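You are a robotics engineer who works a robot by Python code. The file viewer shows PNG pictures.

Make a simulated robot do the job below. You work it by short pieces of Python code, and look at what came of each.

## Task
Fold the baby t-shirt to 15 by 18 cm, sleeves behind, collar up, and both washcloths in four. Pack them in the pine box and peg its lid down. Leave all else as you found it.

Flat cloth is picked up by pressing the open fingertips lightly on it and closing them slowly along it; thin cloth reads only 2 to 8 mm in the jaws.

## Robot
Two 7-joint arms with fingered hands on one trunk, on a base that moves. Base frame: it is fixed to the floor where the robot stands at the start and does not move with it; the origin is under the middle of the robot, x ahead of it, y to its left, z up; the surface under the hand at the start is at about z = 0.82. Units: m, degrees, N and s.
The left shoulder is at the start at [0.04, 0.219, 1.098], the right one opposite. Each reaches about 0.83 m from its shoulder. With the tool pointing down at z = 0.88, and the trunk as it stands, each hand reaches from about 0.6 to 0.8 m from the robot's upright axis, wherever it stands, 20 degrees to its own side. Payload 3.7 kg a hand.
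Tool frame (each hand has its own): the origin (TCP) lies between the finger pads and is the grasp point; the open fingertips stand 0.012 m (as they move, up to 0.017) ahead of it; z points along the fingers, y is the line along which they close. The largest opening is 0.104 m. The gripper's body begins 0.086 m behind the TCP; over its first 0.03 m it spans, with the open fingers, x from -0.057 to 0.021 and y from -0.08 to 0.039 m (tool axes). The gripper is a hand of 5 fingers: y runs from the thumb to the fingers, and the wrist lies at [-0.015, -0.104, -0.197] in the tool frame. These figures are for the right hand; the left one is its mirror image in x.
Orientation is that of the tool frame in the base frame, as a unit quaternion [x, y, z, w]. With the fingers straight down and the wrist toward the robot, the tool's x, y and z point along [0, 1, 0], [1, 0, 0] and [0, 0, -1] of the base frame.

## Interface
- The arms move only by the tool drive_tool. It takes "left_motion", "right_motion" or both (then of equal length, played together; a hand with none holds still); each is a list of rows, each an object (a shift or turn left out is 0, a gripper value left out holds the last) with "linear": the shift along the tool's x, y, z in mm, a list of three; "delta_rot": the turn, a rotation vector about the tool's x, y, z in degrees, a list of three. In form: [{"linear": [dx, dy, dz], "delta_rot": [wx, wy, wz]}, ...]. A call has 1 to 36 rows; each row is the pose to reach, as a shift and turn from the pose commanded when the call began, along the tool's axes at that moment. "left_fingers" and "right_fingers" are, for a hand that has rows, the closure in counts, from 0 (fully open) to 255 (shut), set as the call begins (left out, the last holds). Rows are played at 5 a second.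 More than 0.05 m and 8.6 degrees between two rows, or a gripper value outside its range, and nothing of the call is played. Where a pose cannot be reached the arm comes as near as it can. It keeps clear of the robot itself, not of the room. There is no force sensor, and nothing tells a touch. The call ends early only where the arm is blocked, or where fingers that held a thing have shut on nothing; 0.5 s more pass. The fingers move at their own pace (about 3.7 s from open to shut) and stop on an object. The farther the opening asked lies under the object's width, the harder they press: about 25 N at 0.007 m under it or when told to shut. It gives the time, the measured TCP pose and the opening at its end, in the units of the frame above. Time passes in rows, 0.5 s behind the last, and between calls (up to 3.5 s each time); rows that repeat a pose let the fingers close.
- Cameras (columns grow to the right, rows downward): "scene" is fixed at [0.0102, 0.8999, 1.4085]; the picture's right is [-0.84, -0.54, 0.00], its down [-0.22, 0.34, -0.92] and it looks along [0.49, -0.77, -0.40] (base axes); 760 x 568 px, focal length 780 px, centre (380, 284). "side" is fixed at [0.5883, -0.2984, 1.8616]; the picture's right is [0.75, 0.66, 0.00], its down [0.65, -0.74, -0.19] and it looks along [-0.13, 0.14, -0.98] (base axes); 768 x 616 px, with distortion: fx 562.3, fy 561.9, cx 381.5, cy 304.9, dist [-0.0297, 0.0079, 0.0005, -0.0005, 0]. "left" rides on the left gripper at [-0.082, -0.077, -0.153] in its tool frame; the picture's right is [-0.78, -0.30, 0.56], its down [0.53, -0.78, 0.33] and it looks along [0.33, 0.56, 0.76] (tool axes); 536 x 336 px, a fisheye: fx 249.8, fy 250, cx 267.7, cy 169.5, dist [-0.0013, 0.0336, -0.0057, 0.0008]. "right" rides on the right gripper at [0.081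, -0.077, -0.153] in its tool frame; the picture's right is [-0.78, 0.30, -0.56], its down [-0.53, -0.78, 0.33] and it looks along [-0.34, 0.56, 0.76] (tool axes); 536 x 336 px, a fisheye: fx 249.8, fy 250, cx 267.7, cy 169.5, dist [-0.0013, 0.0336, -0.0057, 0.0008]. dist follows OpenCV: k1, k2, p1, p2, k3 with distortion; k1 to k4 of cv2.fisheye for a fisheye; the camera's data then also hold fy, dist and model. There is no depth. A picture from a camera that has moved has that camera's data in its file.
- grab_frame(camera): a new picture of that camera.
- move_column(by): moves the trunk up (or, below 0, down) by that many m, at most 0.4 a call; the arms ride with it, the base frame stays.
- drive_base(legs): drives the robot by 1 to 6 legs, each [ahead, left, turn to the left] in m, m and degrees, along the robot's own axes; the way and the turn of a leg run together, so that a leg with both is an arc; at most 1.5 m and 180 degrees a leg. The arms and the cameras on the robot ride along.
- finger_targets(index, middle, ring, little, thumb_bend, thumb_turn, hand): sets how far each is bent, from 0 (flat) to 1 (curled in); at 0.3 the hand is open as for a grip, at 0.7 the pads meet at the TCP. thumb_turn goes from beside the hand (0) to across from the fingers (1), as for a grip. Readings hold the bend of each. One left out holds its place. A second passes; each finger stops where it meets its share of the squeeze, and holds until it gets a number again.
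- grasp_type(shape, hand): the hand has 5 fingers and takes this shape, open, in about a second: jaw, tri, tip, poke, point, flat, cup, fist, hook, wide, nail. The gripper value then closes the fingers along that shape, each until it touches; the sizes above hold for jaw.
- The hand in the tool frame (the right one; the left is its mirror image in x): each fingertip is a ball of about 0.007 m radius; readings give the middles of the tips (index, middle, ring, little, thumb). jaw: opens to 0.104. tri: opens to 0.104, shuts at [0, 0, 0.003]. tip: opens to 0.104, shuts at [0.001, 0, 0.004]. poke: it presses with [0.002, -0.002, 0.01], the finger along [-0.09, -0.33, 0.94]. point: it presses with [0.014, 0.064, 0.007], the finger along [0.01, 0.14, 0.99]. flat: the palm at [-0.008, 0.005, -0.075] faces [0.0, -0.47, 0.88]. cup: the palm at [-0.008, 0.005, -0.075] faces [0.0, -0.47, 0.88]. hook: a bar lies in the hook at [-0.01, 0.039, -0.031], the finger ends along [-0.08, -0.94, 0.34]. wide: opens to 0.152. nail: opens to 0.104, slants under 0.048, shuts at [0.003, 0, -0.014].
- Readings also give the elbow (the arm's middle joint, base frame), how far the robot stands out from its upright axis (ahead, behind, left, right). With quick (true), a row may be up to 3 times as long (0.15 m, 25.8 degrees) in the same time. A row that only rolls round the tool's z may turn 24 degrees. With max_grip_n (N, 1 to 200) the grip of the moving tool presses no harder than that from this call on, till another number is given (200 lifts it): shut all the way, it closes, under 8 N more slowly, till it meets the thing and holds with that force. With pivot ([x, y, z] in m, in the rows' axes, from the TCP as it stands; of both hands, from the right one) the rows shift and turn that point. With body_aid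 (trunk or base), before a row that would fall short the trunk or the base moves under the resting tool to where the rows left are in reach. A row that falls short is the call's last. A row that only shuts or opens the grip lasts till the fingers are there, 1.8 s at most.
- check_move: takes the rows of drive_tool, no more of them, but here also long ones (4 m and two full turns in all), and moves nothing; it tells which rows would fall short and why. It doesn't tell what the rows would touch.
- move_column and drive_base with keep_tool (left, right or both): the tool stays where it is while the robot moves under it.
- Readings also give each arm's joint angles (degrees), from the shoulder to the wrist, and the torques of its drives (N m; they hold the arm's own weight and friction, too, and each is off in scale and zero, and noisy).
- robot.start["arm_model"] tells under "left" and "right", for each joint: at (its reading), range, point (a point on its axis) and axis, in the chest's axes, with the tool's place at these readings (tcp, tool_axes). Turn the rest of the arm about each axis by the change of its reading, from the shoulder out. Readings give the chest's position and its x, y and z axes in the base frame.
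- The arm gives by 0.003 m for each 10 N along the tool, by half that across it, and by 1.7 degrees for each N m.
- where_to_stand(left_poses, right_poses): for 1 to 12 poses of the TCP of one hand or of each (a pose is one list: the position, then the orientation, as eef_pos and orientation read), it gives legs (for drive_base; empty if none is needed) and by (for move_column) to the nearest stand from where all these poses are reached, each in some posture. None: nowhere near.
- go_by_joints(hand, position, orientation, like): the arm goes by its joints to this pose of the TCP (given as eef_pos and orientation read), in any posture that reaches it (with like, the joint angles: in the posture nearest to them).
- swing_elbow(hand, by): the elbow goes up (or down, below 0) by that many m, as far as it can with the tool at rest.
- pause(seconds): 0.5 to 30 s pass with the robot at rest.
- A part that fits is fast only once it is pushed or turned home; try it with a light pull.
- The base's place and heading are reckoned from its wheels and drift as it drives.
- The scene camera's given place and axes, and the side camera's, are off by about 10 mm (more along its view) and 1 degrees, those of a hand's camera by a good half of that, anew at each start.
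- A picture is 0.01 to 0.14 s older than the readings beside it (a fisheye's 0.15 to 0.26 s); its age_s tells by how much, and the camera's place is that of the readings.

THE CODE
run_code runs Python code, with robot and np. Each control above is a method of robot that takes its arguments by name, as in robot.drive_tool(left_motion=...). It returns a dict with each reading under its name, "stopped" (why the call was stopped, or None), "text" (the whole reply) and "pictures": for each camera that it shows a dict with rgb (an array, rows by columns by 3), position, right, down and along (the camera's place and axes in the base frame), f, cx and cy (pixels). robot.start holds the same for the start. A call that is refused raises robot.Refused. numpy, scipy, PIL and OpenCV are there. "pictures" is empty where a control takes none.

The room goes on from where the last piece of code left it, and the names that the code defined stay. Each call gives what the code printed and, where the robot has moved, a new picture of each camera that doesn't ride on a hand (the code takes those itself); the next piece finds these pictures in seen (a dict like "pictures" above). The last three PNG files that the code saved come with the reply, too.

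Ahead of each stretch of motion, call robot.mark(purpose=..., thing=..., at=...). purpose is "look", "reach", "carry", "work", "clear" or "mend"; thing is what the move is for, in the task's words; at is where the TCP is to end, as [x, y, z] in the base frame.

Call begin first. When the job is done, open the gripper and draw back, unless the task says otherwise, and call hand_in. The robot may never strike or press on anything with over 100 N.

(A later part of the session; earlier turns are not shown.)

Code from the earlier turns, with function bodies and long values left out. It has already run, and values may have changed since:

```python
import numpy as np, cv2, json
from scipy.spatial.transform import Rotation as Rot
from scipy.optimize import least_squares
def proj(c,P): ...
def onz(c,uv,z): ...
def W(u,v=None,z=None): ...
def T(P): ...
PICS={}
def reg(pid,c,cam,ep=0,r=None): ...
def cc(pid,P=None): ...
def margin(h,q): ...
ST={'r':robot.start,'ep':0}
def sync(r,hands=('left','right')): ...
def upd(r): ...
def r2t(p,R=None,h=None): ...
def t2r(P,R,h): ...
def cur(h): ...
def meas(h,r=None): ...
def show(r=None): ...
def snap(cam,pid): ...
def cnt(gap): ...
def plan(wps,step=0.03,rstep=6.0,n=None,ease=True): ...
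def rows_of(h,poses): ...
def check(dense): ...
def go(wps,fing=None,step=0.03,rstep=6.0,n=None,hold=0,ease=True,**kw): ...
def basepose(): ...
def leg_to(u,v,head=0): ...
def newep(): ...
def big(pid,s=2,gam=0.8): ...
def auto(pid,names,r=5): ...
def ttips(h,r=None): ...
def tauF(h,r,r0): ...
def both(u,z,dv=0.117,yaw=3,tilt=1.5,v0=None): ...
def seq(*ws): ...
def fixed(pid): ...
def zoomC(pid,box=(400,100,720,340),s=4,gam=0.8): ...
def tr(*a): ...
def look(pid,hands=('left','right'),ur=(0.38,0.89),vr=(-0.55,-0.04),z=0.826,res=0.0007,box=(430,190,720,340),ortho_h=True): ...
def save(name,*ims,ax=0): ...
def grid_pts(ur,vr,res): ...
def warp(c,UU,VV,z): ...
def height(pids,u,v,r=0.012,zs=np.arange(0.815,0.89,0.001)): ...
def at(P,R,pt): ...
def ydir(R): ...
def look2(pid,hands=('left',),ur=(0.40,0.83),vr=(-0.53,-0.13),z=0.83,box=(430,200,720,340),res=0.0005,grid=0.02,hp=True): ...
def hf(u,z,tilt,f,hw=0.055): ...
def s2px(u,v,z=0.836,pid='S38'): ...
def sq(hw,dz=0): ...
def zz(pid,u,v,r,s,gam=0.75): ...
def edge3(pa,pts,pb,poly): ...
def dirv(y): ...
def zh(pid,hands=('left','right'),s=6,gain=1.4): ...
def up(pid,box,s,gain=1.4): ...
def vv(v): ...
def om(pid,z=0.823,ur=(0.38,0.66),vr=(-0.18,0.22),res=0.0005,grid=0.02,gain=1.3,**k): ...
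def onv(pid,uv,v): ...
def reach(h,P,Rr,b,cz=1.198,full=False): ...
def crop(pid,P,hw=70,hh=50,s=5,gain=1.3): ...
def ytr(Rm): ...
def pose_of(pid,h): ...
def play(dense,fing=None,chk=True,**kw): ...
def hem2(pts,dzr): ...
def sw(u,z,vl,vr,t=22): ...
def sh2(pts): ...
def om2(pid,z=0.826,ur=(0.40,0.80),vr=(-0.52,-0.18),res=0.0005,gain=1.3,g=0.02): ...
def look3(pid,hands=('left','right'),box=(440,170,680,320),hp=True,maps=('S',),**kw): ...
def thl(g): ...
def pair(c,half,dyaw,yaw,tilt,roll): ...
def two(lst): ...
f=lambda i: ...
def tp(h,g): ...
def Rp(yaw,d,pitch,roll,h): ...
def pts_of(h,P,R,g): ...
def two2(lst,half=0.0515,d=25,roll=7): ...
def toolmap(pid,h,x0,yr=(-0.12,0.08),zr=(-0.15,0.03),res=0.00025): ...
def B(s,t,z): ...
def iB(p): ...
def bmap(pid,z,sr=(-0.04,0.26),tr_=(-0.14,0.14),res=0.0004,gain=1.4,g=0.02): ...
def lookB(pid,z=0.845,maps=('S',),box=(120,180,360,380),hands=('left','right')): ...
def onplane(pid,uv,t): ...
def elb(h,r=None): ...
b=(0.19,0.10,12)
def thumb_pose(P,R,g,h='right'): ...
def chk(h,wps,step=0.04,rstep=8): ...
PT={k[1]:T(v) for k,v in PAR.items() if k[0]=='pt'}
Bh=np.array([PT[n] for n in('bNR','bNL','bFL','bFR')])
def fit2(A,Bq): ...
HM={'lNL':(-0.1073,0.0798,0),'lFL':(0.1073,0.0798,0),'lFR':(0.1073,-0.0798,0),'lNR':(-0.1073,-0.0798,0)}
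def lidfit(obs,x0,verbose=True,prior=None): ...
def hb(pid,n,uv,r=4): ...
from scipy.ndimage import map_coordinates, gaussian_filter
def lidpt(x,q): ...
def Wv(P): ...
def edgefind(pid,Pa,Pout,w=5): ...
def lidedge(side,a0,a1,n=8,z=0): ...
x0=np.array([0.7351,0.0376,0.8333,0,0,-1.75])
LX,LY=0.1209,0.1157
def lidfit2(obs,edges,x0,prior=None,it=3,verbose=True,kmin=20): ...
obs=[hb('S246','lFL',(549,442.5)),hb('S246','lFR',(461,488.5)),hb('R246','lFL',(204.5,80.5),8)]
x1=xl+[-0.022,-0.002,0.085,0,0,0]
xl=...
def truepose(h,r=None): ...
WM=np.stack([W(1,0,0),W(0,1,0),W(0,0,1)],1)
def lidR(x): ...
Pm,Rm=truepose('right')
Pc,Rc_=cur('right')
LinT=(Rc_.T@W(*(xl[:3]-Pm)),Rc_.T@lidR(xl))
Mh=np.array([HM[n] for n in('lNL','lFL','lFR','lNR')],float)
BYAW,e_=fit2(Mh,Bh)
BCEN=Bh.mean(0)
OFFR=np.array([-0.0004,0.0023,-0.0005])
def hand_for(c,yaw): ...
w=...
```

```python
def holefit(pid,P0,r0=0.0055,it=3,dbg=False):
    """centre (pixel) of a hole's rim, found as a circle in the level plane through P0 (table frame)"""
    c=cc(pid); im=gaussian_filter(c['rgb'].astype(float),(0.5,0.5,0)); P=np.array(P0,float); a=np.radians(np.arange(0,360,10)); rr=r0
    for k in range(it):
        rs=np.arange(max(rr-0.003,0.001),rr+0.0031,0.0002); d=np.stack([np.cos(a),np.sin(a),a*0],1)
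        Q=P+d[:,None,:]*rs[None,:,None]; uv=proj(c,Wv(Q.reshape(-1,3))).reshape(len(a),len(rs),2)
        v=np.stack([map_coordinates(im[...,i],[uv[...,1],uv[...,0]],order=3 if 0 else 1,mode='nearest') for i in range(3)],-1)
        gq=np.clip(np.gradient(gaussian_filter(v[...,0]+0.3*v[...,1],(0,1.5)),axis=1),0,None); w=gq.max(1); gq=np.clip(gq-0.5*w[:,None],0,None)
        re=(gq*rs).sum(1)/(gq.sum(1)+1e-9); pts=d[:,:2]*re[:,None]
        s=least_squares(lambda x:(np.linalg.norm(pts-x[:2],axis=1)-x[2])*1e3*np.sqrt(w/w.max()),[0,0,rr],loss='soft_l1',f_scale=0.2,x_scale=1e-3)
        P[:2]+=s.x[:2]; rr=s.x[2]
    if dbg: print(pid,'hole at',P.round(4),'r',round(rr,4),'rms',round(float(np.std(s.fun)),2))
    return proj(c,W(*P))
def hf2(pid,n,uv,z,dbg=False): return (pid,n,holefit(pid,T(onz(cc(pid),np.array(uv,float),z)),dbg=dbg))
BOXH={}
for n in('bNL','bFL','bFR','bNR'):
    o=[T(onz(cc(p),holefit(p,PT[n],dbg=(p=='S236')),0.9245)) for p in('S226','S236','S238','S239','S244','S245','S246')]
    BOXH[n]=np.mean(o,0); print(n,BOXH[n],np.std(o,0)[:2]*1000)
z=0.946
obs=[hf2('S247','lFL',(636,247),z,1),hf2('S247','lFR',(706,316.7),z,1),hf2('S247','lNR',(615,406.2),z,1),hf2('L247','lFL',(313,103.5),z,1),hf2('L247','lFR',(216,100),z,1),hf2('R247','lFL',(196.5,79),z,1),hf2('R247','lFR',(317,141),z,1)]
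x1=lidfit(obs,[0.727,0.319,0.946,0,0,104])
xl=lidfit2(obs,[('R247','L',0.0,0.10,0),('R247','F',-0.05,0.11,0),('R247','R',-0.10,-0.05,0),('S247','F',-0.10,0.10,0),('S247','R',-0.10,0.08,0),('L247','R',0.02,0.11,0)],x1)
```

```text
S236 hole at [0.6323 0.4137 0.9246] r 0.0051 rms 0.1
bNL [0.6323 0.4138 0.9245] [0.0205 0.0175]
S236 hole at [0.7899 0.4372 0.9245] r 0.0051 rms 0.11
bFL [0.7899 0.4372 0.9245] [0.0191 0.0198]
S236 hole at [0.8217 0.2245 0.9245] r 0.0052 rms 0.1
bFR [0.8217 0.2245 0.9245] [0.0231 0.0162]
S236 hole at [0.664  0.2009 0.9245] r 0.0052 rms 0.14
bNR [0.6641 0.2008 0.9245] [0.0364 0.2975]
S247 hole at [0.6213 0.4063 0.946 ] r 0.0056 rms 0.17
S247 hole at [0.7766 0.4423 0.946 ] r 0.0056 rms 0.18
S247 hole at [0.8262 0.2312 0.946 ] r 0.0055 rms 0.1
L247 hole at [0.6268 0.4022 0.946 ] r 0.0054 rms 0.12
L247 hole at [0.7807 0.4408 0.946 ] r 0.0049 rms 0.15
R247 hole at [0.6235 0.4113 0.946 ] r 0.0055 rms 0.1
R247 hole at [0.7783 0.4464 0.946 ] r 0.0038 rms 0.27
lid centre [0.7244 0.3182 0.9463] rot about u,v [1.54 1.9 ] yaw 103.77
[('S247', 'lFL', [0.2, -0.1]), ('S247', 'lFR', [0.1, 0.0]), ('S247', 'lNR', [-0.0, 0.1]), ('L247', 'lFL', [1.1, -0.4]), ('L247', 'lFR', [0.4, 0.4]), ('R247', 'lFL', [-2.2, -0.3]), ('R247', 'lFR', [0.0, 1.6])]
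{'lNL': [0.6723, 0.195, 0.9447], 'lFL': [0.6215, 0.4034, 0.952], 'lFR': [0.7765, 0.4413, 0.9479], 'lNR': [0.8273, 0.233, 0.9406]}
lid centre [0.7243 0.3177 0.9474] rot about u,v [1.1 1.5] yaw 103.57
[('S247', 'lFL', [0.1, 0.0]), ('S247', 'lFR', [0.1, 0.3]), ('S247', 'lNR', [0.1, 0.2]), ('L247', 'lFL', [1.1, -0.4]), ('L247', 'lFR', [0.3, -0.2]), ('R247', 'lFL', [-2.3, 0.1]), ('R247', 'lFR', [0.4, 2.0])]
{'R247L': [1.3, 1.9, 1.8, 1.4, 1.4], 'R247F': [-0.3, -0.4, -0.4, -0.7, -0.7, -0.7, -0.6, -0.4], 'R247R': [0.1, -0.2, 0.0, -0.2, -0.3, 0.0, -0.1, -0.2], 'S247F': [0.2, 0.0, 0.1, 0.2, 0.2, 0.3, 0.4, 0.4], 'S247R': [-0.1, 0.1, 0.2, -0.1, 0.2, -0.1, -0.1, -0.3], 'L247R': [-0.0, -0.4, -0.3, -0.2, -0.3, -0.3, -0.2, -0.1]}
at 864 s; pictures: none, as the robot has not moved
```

```python
Bh2=np.array([BOXH[n] for n in('bNR','bNL','bFL','bFR')]); BYAW,e_=fit2(Mh,Bh2); BCEN=Bh2.mean(0); print(BYAW,e_.round(2),BCEN)
xl=0.5*(xl+x1)
def lid_move(xl,c,yaw,level=True):
    Pc,Rc_=cur('right'); Rt_=lidR(np.array([0,0,0,0,0,yaw]) if level else np.r_[xl[:5],yaw]); D=Rt_@lidR(xl).T
    return (np.array(c)+T(D@W(*(Pc-xl[:3]))),D@Rc_)
tg=lid_move(xl,(BCEN[0],BCEN[1],0.9410),BYAW); print(tg[0],cur('right')[0])
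r=go({'right':[tg]},n=6)
def lidlook(pid,x0,hands=True):
    snap('right','R'+pid); fixed(pid); snap('left','L'+pid); x=np.array(x0,float)
    for k in range(2):
        obs=[(p+pid,n,holefit(p+pid,lidpt(x,HM[n]))) for p,n in [('S','lFL'),('S','lFR'),('S','lNR'),('L','lFL'),('L','lFR'),('R','lFL')]]
        x=lidfit(obs,x,verbose=(k==1))
    return x,obs
xl,obs=lidlook('248',[BCEN[0],BCEN[1],0.941,0,0,BYAW]); show()
save('h.png',big('R248'),big('L248')); save('c.png',up('S248',(500,220,740,440),4,1.3))
```

```text
98.48513033756873 [[ 0.19 -0.35]
 [ 0.08  0.41]
 [-0.18  0.21]
 [-0.08 -0.26]] [0.727  0.3191 0.9245]
[0.7248 0.3198 0.9508] [0.7224 0.3182 0.9567]
lid centre [0.7233 0.3178 0.948 ] rot about u,v [-2.15 -2.68] yaw 97.49
[('S248', 'lFL', [0.3, 0.4]), ('S248', 'lFR', [-0.3, -0.4]), ('S248', 'lNR', [0.0, 0.2]), ('L248', 'lFL', [2.5, 2.9]), ('L248', 'lFR', [0.6, -4.4]), ('R248', 'lFL', [0.2, -2.2])]
{'lNL': [0.658, 0.2011, 0.9494], 'lFL': [0.6304, 0.4137, 0.9401], 'lFR': [0.7885, 0.4345, 0.9467], 'lNR': [0.8161, 0.2219, 0.956]}
t 865.4 stopped None chest [0.207, 0.0333, 1.1992] base [0.2039, 0.0313, -5.9]
left at [0.571  0.5125 1.0013] cmd [0.5702 0.5155 0.9999] gap 0.0039 q [73.0, 73.0, -68.0, 105.0, 94.0, -66.0, -14.0] tau [9.37, 1.57, 8.1, -0.01, 0.06, 0.6, 0.17]
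right at [0.7256 0.3172 0.9518] cmd [0.7248 0.3198 0.9508] gap 0.015 q [79.0, 8.0, -83.0, 68.0, 78.0, -51.0, -11.0] tau [20.32, -1.85, 5.93, 0.43, 0.27, 1.02, 0.08]
at 865 s; pictures: scene, side, h.png, c.png
```

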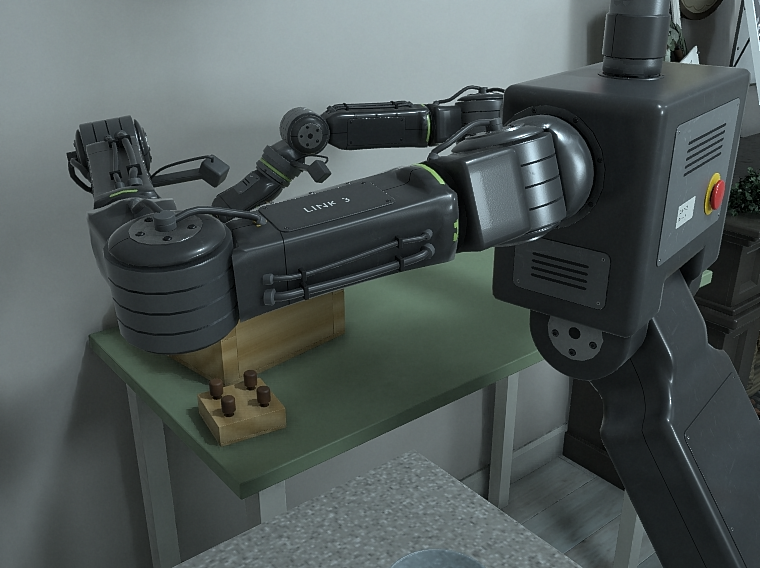

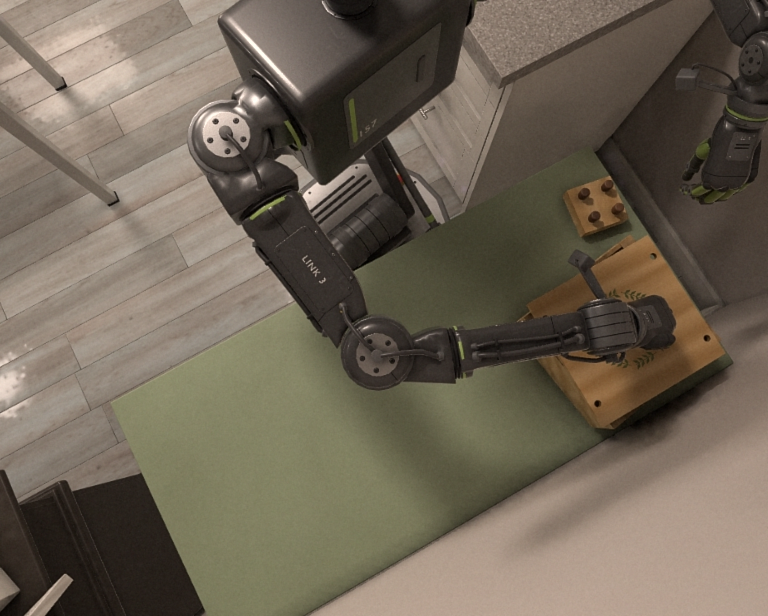

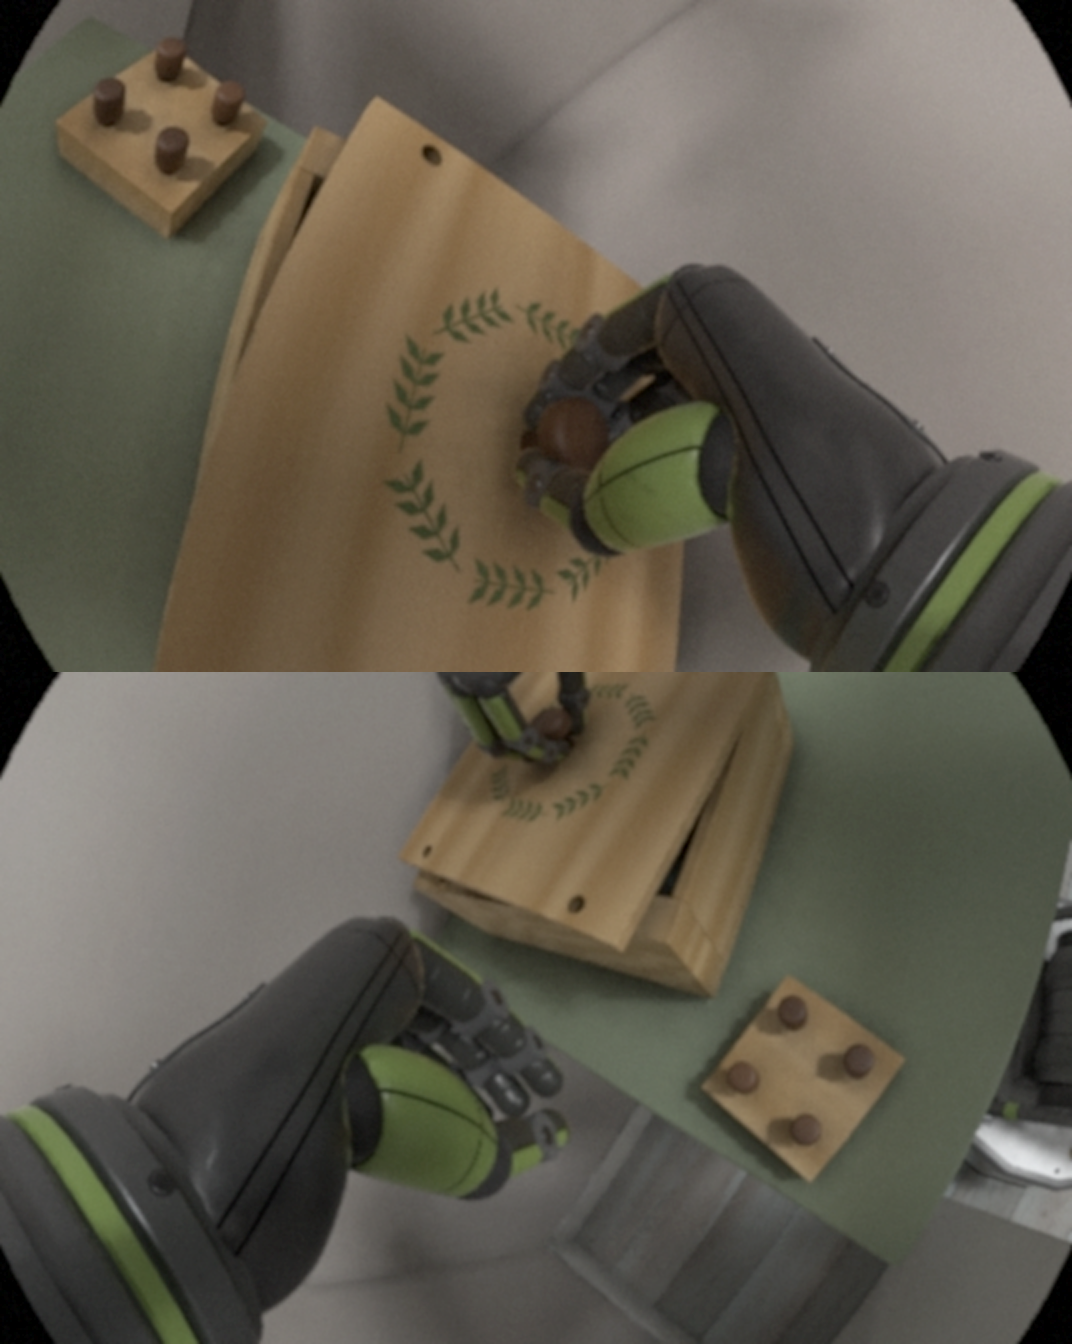

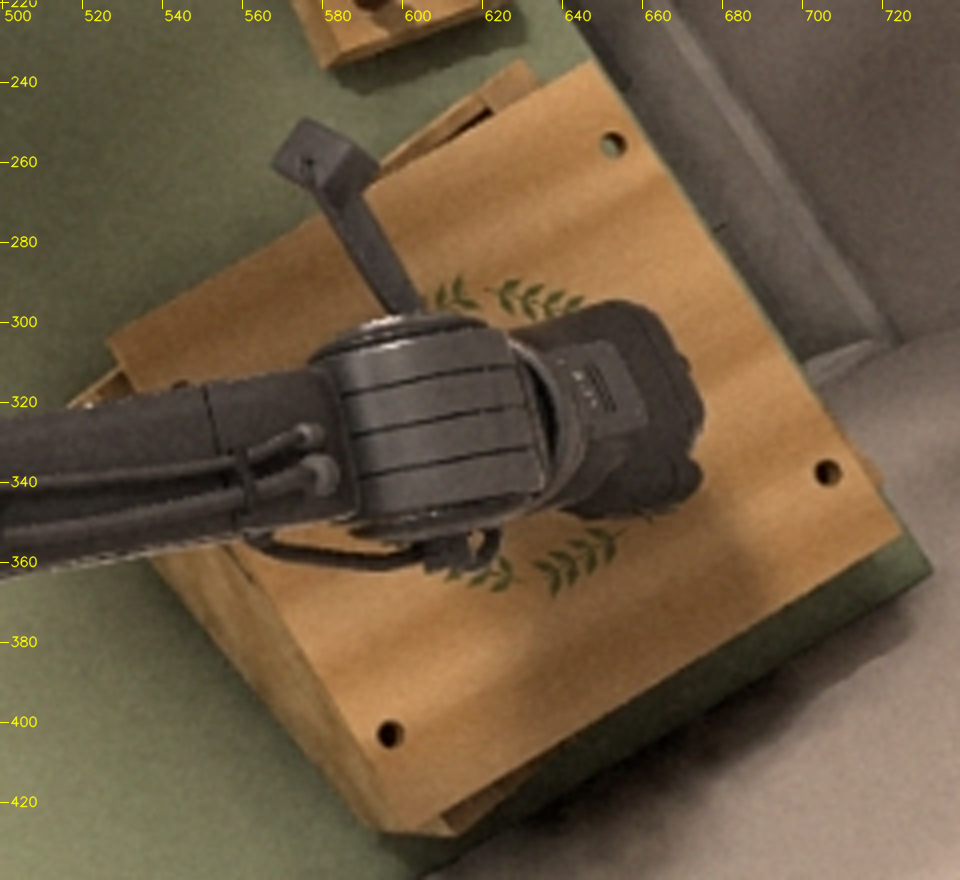

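```python
def lidside(pid,z=0.941):
    c=cc(pid); best=None; im=gaussian_filter(c['rgb'].astype(float)[...,0],0.8)
    for yaw in np.arange(78,120,0.5):
        x=np.r_[BCEN[:2],z,0,0,yaw]; uv=proj(c,Wv([lidpt(x,HM[n]) for n in('lFL','lFR','lNR')])); 
        sc=0
        for p in uv:
            iu,iv=int(round(p[0])),int(round(p[1])); sc+=im[iv-2:iv+3,iu-2:iu+3].min()-np.median(im[iv-6:iv+7,iu-6:iu+7])
        if best is None or sc<best[0]: best=(sc,x)
    x=best[1]
    for k in range(2):
        obs=[(pid,n,holefit(pid,lidpt(x,HM[n]))) for n in('lFL','lFR','lNR')]
        x=lidfit(obs,x,verbose=False,prior={2:(z,0.0002),3:(0,0.1),4:(0,0.1)})
    return x
print('248',lidside('S248').round(4))
for i in range(5):
    g_=robot.grab_frame(camera='side'); reg('Stmp%d'%i,g_['pictures']['side'],'side',ST['ep'],ST['r'])
    print(g_.get('t'),lidside('Stmp%d'%i).round(4))
```

```text
248 [ 0.7275  0.3178  0.941   0.0567  0.0318 90.3292]
None [ 0.7275  0.3179  0.941   0.0551  0.0347 90.3409]
None [ 0.7275  0.3179  0.941   0.0574  0.0332 90.3318]
None [ 0.7275  0.3179  0.941   0.0508  0.0306 90.3443]
None [ 0.7276  0.3179  0.941   0.0526  0.0327 90.3386]
None [ 0.7275  0.3179  0.941   0.0541  0.0307 90.3238]
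at 865 s; pictures: none, as the robot has not moved
```

```python
r=upd(robot.pause(seconds=1.0)); fixed('249'); print(r['t'],lidside('S249').round(4),r['right_finger_gap'],r['right_fingertips'])
```

```text
866.4 [ 0.7279  0.3178  0.941   0.0537  0.0343 90.244 ] 0.015 [[0.0048, 0.0117, 0.0013], [-0.0104, 0.0105, 0.0019], [-0.0273, 0.0092, 0.0003], [-0.0425, 0.0112, -0.0117], [-0.0007, -0.0101, 0.0013]]
at 866 s; pictures: scene, side
```

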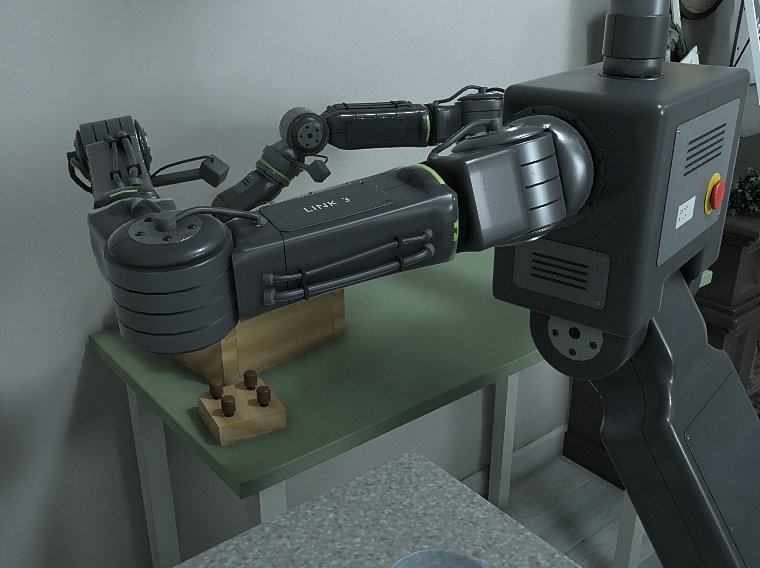

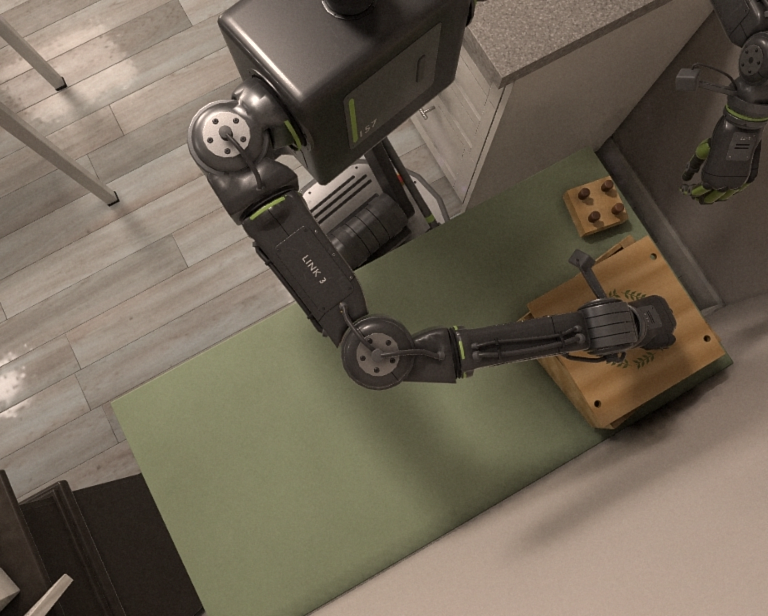

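```python
def lidlook(pid,z=0.941,new=True,hl=(('L','lFL'),('L','lFR'),('R','lFL')),eg=True):
    if new: snap('right','R'+pid); fixed(pid); snap('left','L'+pid)
    xs=lidside('S'+pid,z); x=xs.copy()
    for k in range(2):
        obs=[(p+pid,n,holefit(p+pid,lidpt(x,HM[n]))) for p,n in [('S','lFL'),('S','lFR'),('S','lNR')]+list(hl)]
        x=lidfit(obs,x,verbose=(k==1))
    print('side only',xs.round(4),' target',BCEN.round(4),round(BYAW,2))
    return x,xs
xl,xs=lidlook('249')
for q in [(LX,LY),(LX,-LY),(-LX,-LY),(-LX,LY)]: print(lidpt(xl,(q[0],q[1],-0.0138)).round(4))
save('h.png',up('L249',(190,0,410,170),5,1.4)); save('c.png',up('R249',(60,30,260,260),4,1.4))
print(ST['r']['right_joint torques'])
```

```text
lid centre [0.7283 0.3175 0.9411] rot about u,v [0.85 1.11] yaw 90.56
[('S249', 'lFL', [0.1, -0.2]), ('S249', 'lFR', [0.0, 0.1]), ('S249', 'lNR', [-0.0, 0.1]), ('L249', 'lFL', [1.0, -0.1]), ('L249', 'lFR', [0.4, -0.2]), ('R249', 'lFL', [-1.5, -0.1])]
{'lNL': [0.6496, 0.2094, 0.9411], 'lFL': [0.6475, 0.424, 0.9443], 'lFR': [0.8071, 0.4255, 0.9412], 'lNR': [0.8091, 0.211, 0.938]}
side only [ 0.7279  0.3178  0.941   0.0553  0.0347 90.2447]  target [0.727  0.3191 0.9245] 98.49
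[0.6112 0.4374 0.9314]
[0.8426 0.4397 0.9269]
[0.8449 0.1979 0.9233]
[0.6135 0.1957 0.9278]
[19.72, -1.39, 6.27, 0.64, 0.35, 1.08, -0.04]
at 866 s; pictures: h.png, c.png
```

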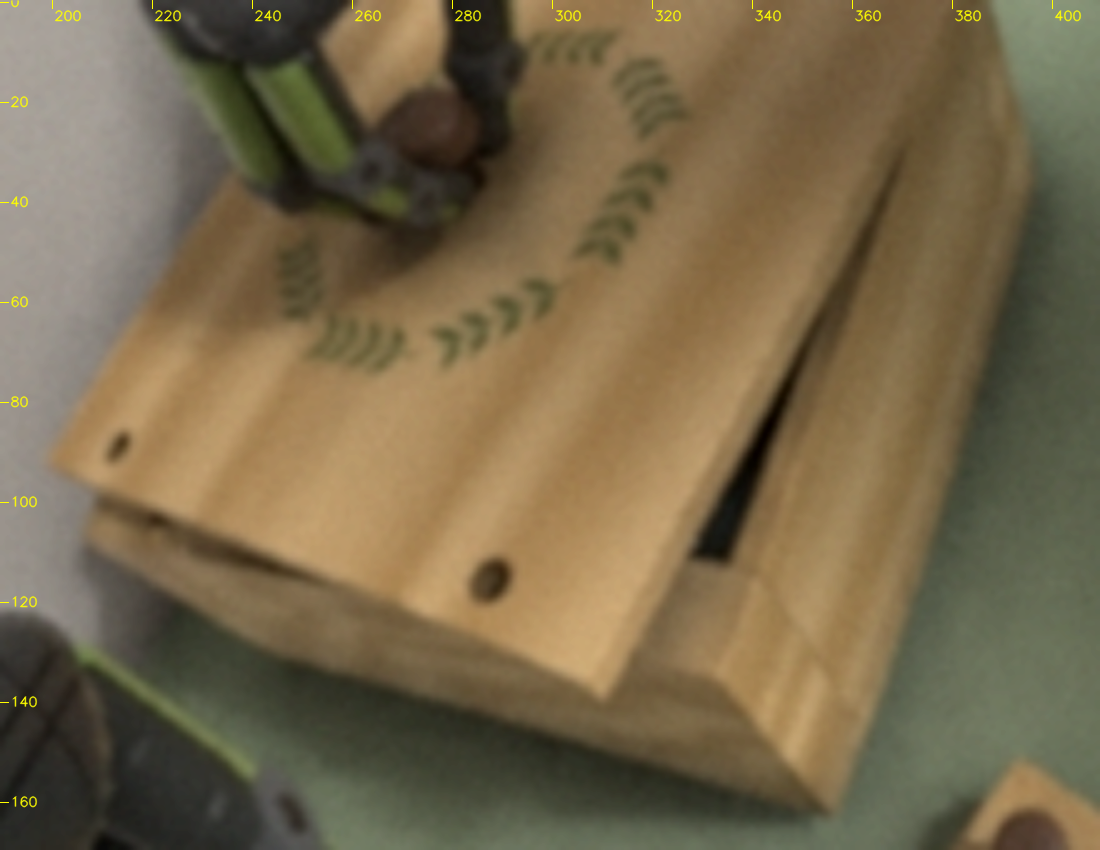

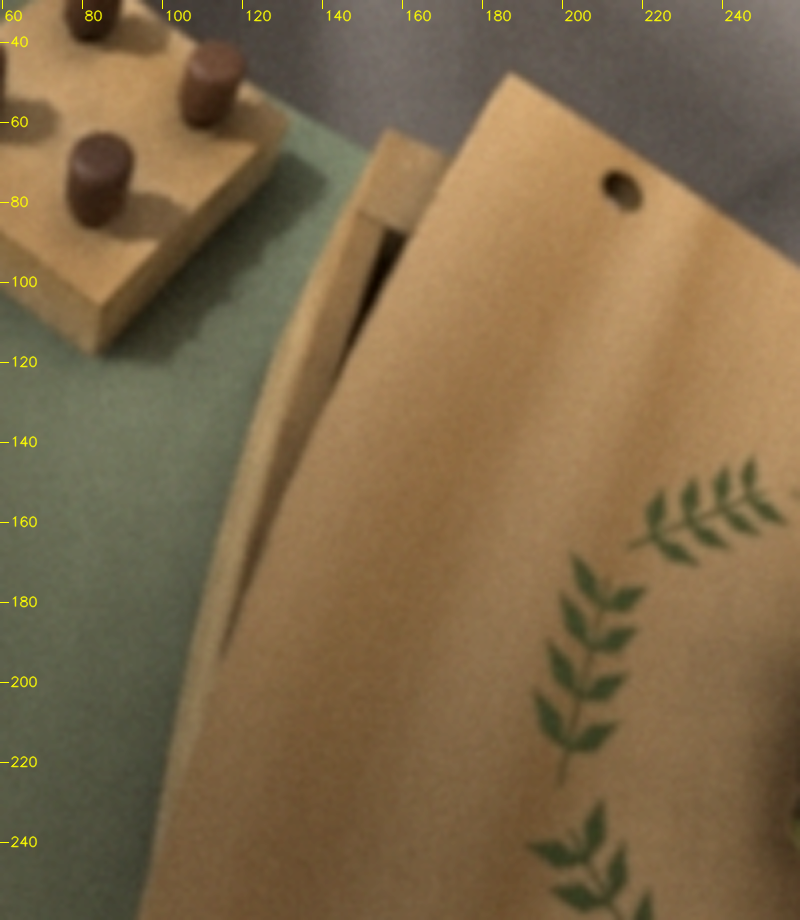

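```python
xm=xl.copy(); xm[[0,1,5]]=xs[[0,1,5]]; xm[3:5]*=0.6
tg=lid_move(xm,(BCEN[0],BCEN[1],0.9400),BYAW-0.3); print(tg[0],cur('right')[0])
r=go({'right':[tg]},n=11)
xl,xs=lidlook('250',0.940); show(); print(r['right_fingertips'])
save('h.png',up('L250',(190,0,410,170),5,1.4)); save('c.png',up('R250',(60,30,260,260),4,1.4),up('S250',(500,220,740,440),4,1.3),ax=1)
```

```text
[0.7236 0.3207 0.9496] [0.7248 0.3198 0.9508]
lid centre [0.7271 0.3194 0.9393] rot about u,v [0.72 0.78] yaw 98.2
[('S250', 'lFL', [0.1, -0.1]), ('S250', 'lFR', [0.1, 0.2]), ('S250', 'lNR', [-0.0, 0.1]), ('L250', 'lFL', [1.9, -0.3]), ('L250', 'lFR', [0.6, 0.4]), ('R250', 'lFL', [-1.4, -0.7])]
{'lNL': [0.6634, 0.2019, 0.9387], 'lFL': [0.6328, 0.4143, 0.9418], 'lFR': [0.7908, 0.437, 0.9399], 'lNR': [0.8213, 0.2246, 0.9369]}
side only [ 0.7266  0.3194  0.94    0.0347  0.0196 97.9428]  target [0.727  0.3191 0.9245] 98.49
t 868.6 stopped None chest [0.2071, 0.0334, 1.1992] base [0.2039, 0.0313, -5.9]
left at [0.5711 0.5127 1.0012] cmd [0.5702 0.5155 0.9999] gap 0.0039 q [73.0, 73.0, -68.0, 105.0, 94.0, -66.0, -14.0] tau [9.32, 1.96, 7.97, 0.22, 0.07, 0.62, 0.17]
right at [0.7244 0.3185 0.9509] cmd [0.7236 0.3207 0.9496] gap 0.0152 q [78.0, 7.0, -80.0, 64.0, 84.0, -53.0, -25.0] tau [19.52, -0.91, 6.0, 0.97, 0.59, 0.98, -0.07]
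[[0.0035, 0.0124, 0.0023], [-0.0112, 0.0119, 0.002], [-0.0273, 0.0092, 0.0003], [-0.0425, 0.0112, -0.0117], [-0.0007, -0.0101, 0.0013]]
at 869 s; pictures: scene, side, h.png, c.png
```

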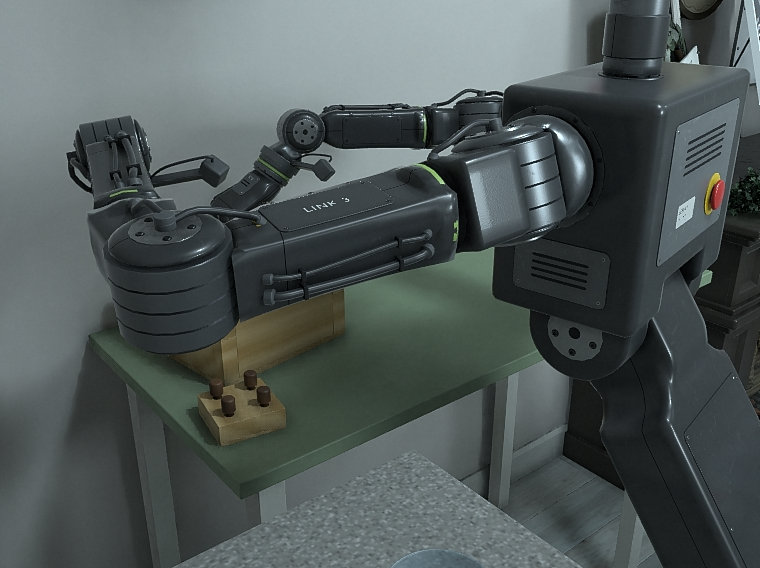

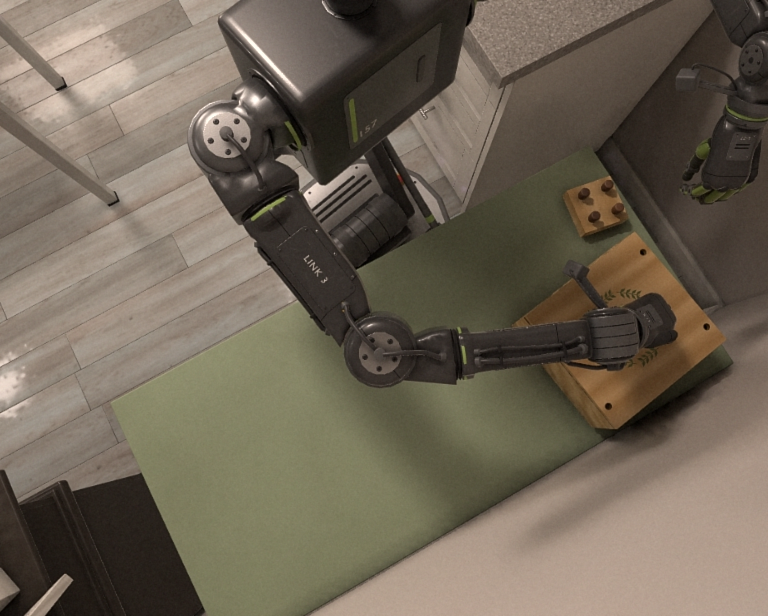

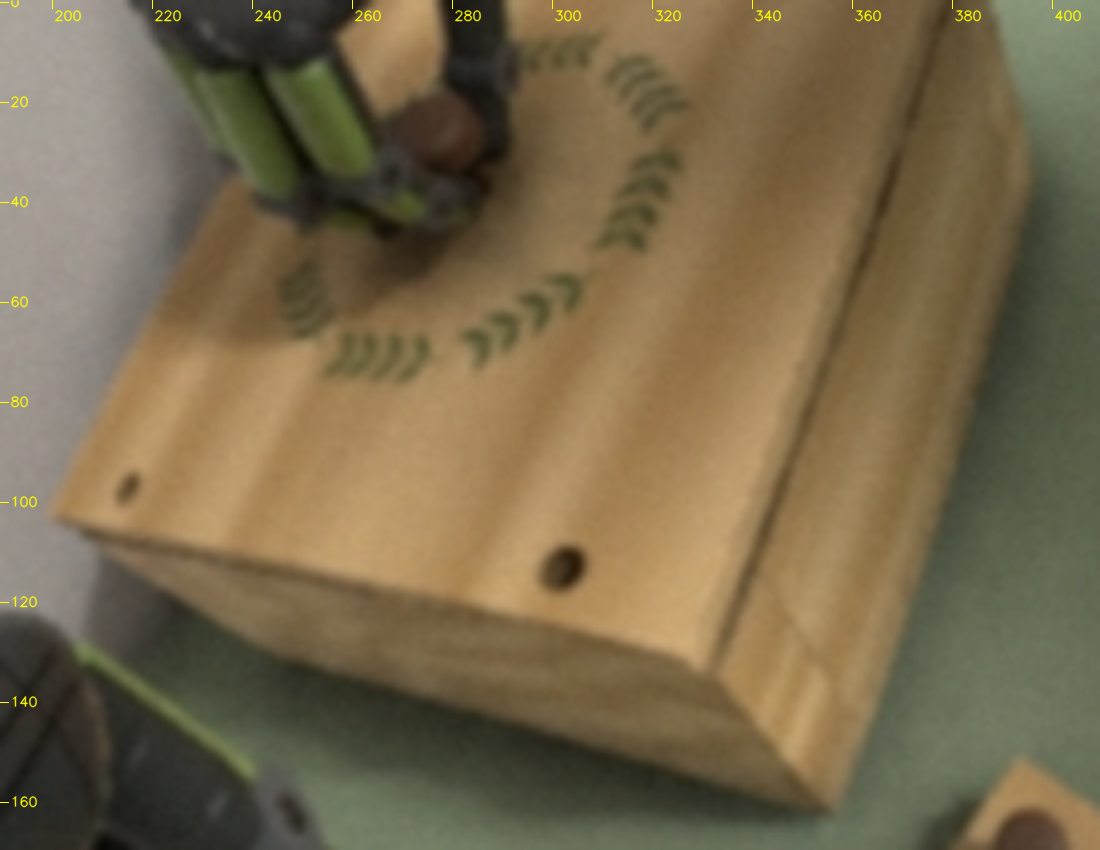

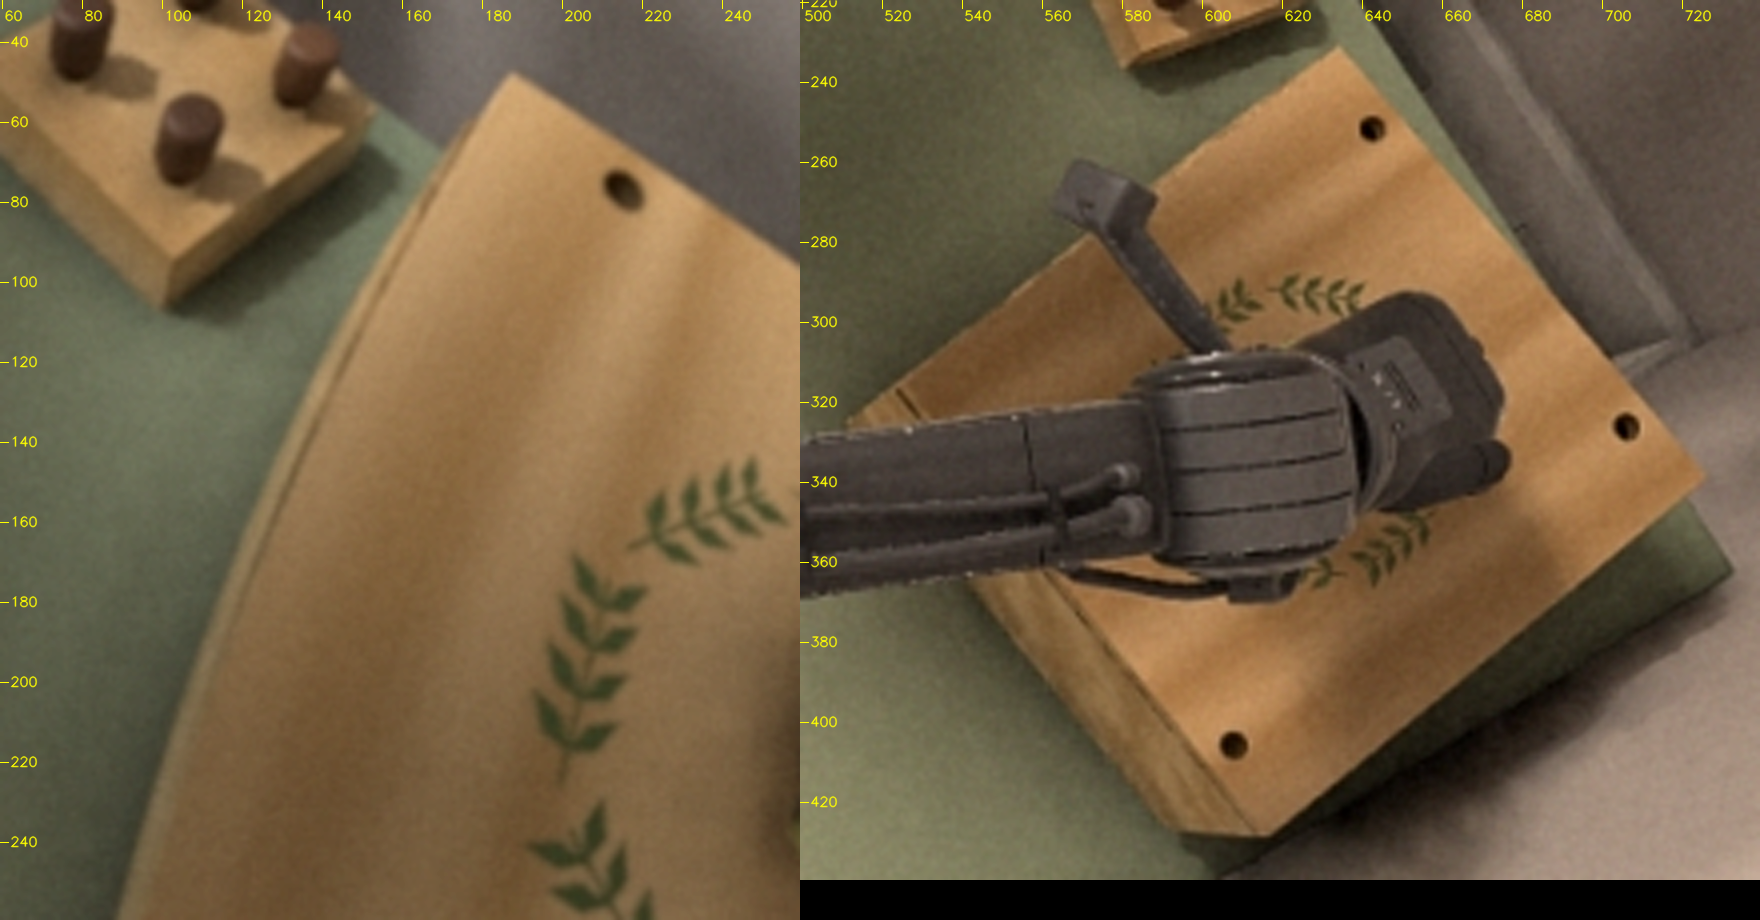

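```python
xm=xl.copy(); xm[[0,1,5]]=0.5*(xs[[0,1,5]]+xl[[0,1,5]]); xm[2]=0.9403
tg=lid_move(xm,(BCEN[0],BCEN[1],0.9380),98.53); print(tg[0],cur('right')[0])
r=go({'right':[tg]},n=5)
xl,xs=lidlook('251',0.9385); show(); print(r['right_fingertips'])
Pm,Rm=truepose('right'); print('lid normal in tool',(Rm.T@np.array([0,0,-1.])).round(3), ttips('right')[:,2])
save('h.png',up('L251',(190,0,410,170),5,1.4)); save('c.png',up('R251',(60,30,260,260),4,1.4),up('S251',(500,220,740,440),4,1.3),ax=1)
```

```text
[0.7236 0.3204 0.9472] [0.7236 0.3207 0.9496]
lid centre [0.7267 0.3188 0.9379] rot about u,v [-0.28  0.3 ] yaw 99.5
[('S251', 'lFL', [0.1, -0.1]), ('S251', 'lFR', [0.1, 0.2]), ('S251', 'lNR', [0.0, 0.1]), ('L251', 'lFL', [1.2, -0.1]), ('L251', 'lFR', [0.4, 0.4]), ('R251', 'lFL', [-2.4, -1.1])]
{'lNL': [0.6657, 0.1998, 0.9388], 'lFL': [0.6303, 0.4114, 0.9379], 'lFR': [0.7877, 0.4378, 0.937], 'lNR': [0.8231, 0.2261, 0.9379]}
side only [ 0.7265  0.3183  0.9385 -0.034   0.0036 99.5293]  target [0.727  0.3191 0.9245] 98.49
t 869.8 stopped None chest [0.207, 0.0336, 1.1999] base [0.2039, 0.0313, -5.9]
left at [0.571  0.5126 1.0012] cmd [0.5702 0.5155 0.9999] gap 0.0039 q [73.0, 73.0, -68.0, 105.0, 94.0, -66.0, -14.0] tau [9.4, 1.89, 8.03, 0.48, 0.09, 0.59, 0.2]
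right at [0.7242 0.3179 0.9487] cmd [0.7236 0.3204 0.9472] gap 0.0152 q [79.0, 7.0, -82.0, 64.0, 85.0, -52.0, -25.0] tau [19.85, -0.95, 6.14, 0.76, 0.59, 1.05, -0.06]
[[0.0035, 0.0124, 0.0023], [-0.0122, 0.0115, 0.0012], [-0.0273, 0.0092, 0.0003], [-0.0425, 0.0112, -0.0117], [-0.0007, -0.0101, 0.0013]]
lid normal in tool [ 0.137 -0.028  0.99 ] [0.9463 0.9495 0.9524 0.9664 0.9472]
at 870 s; pictures: scene, side, h.png, c.png
```

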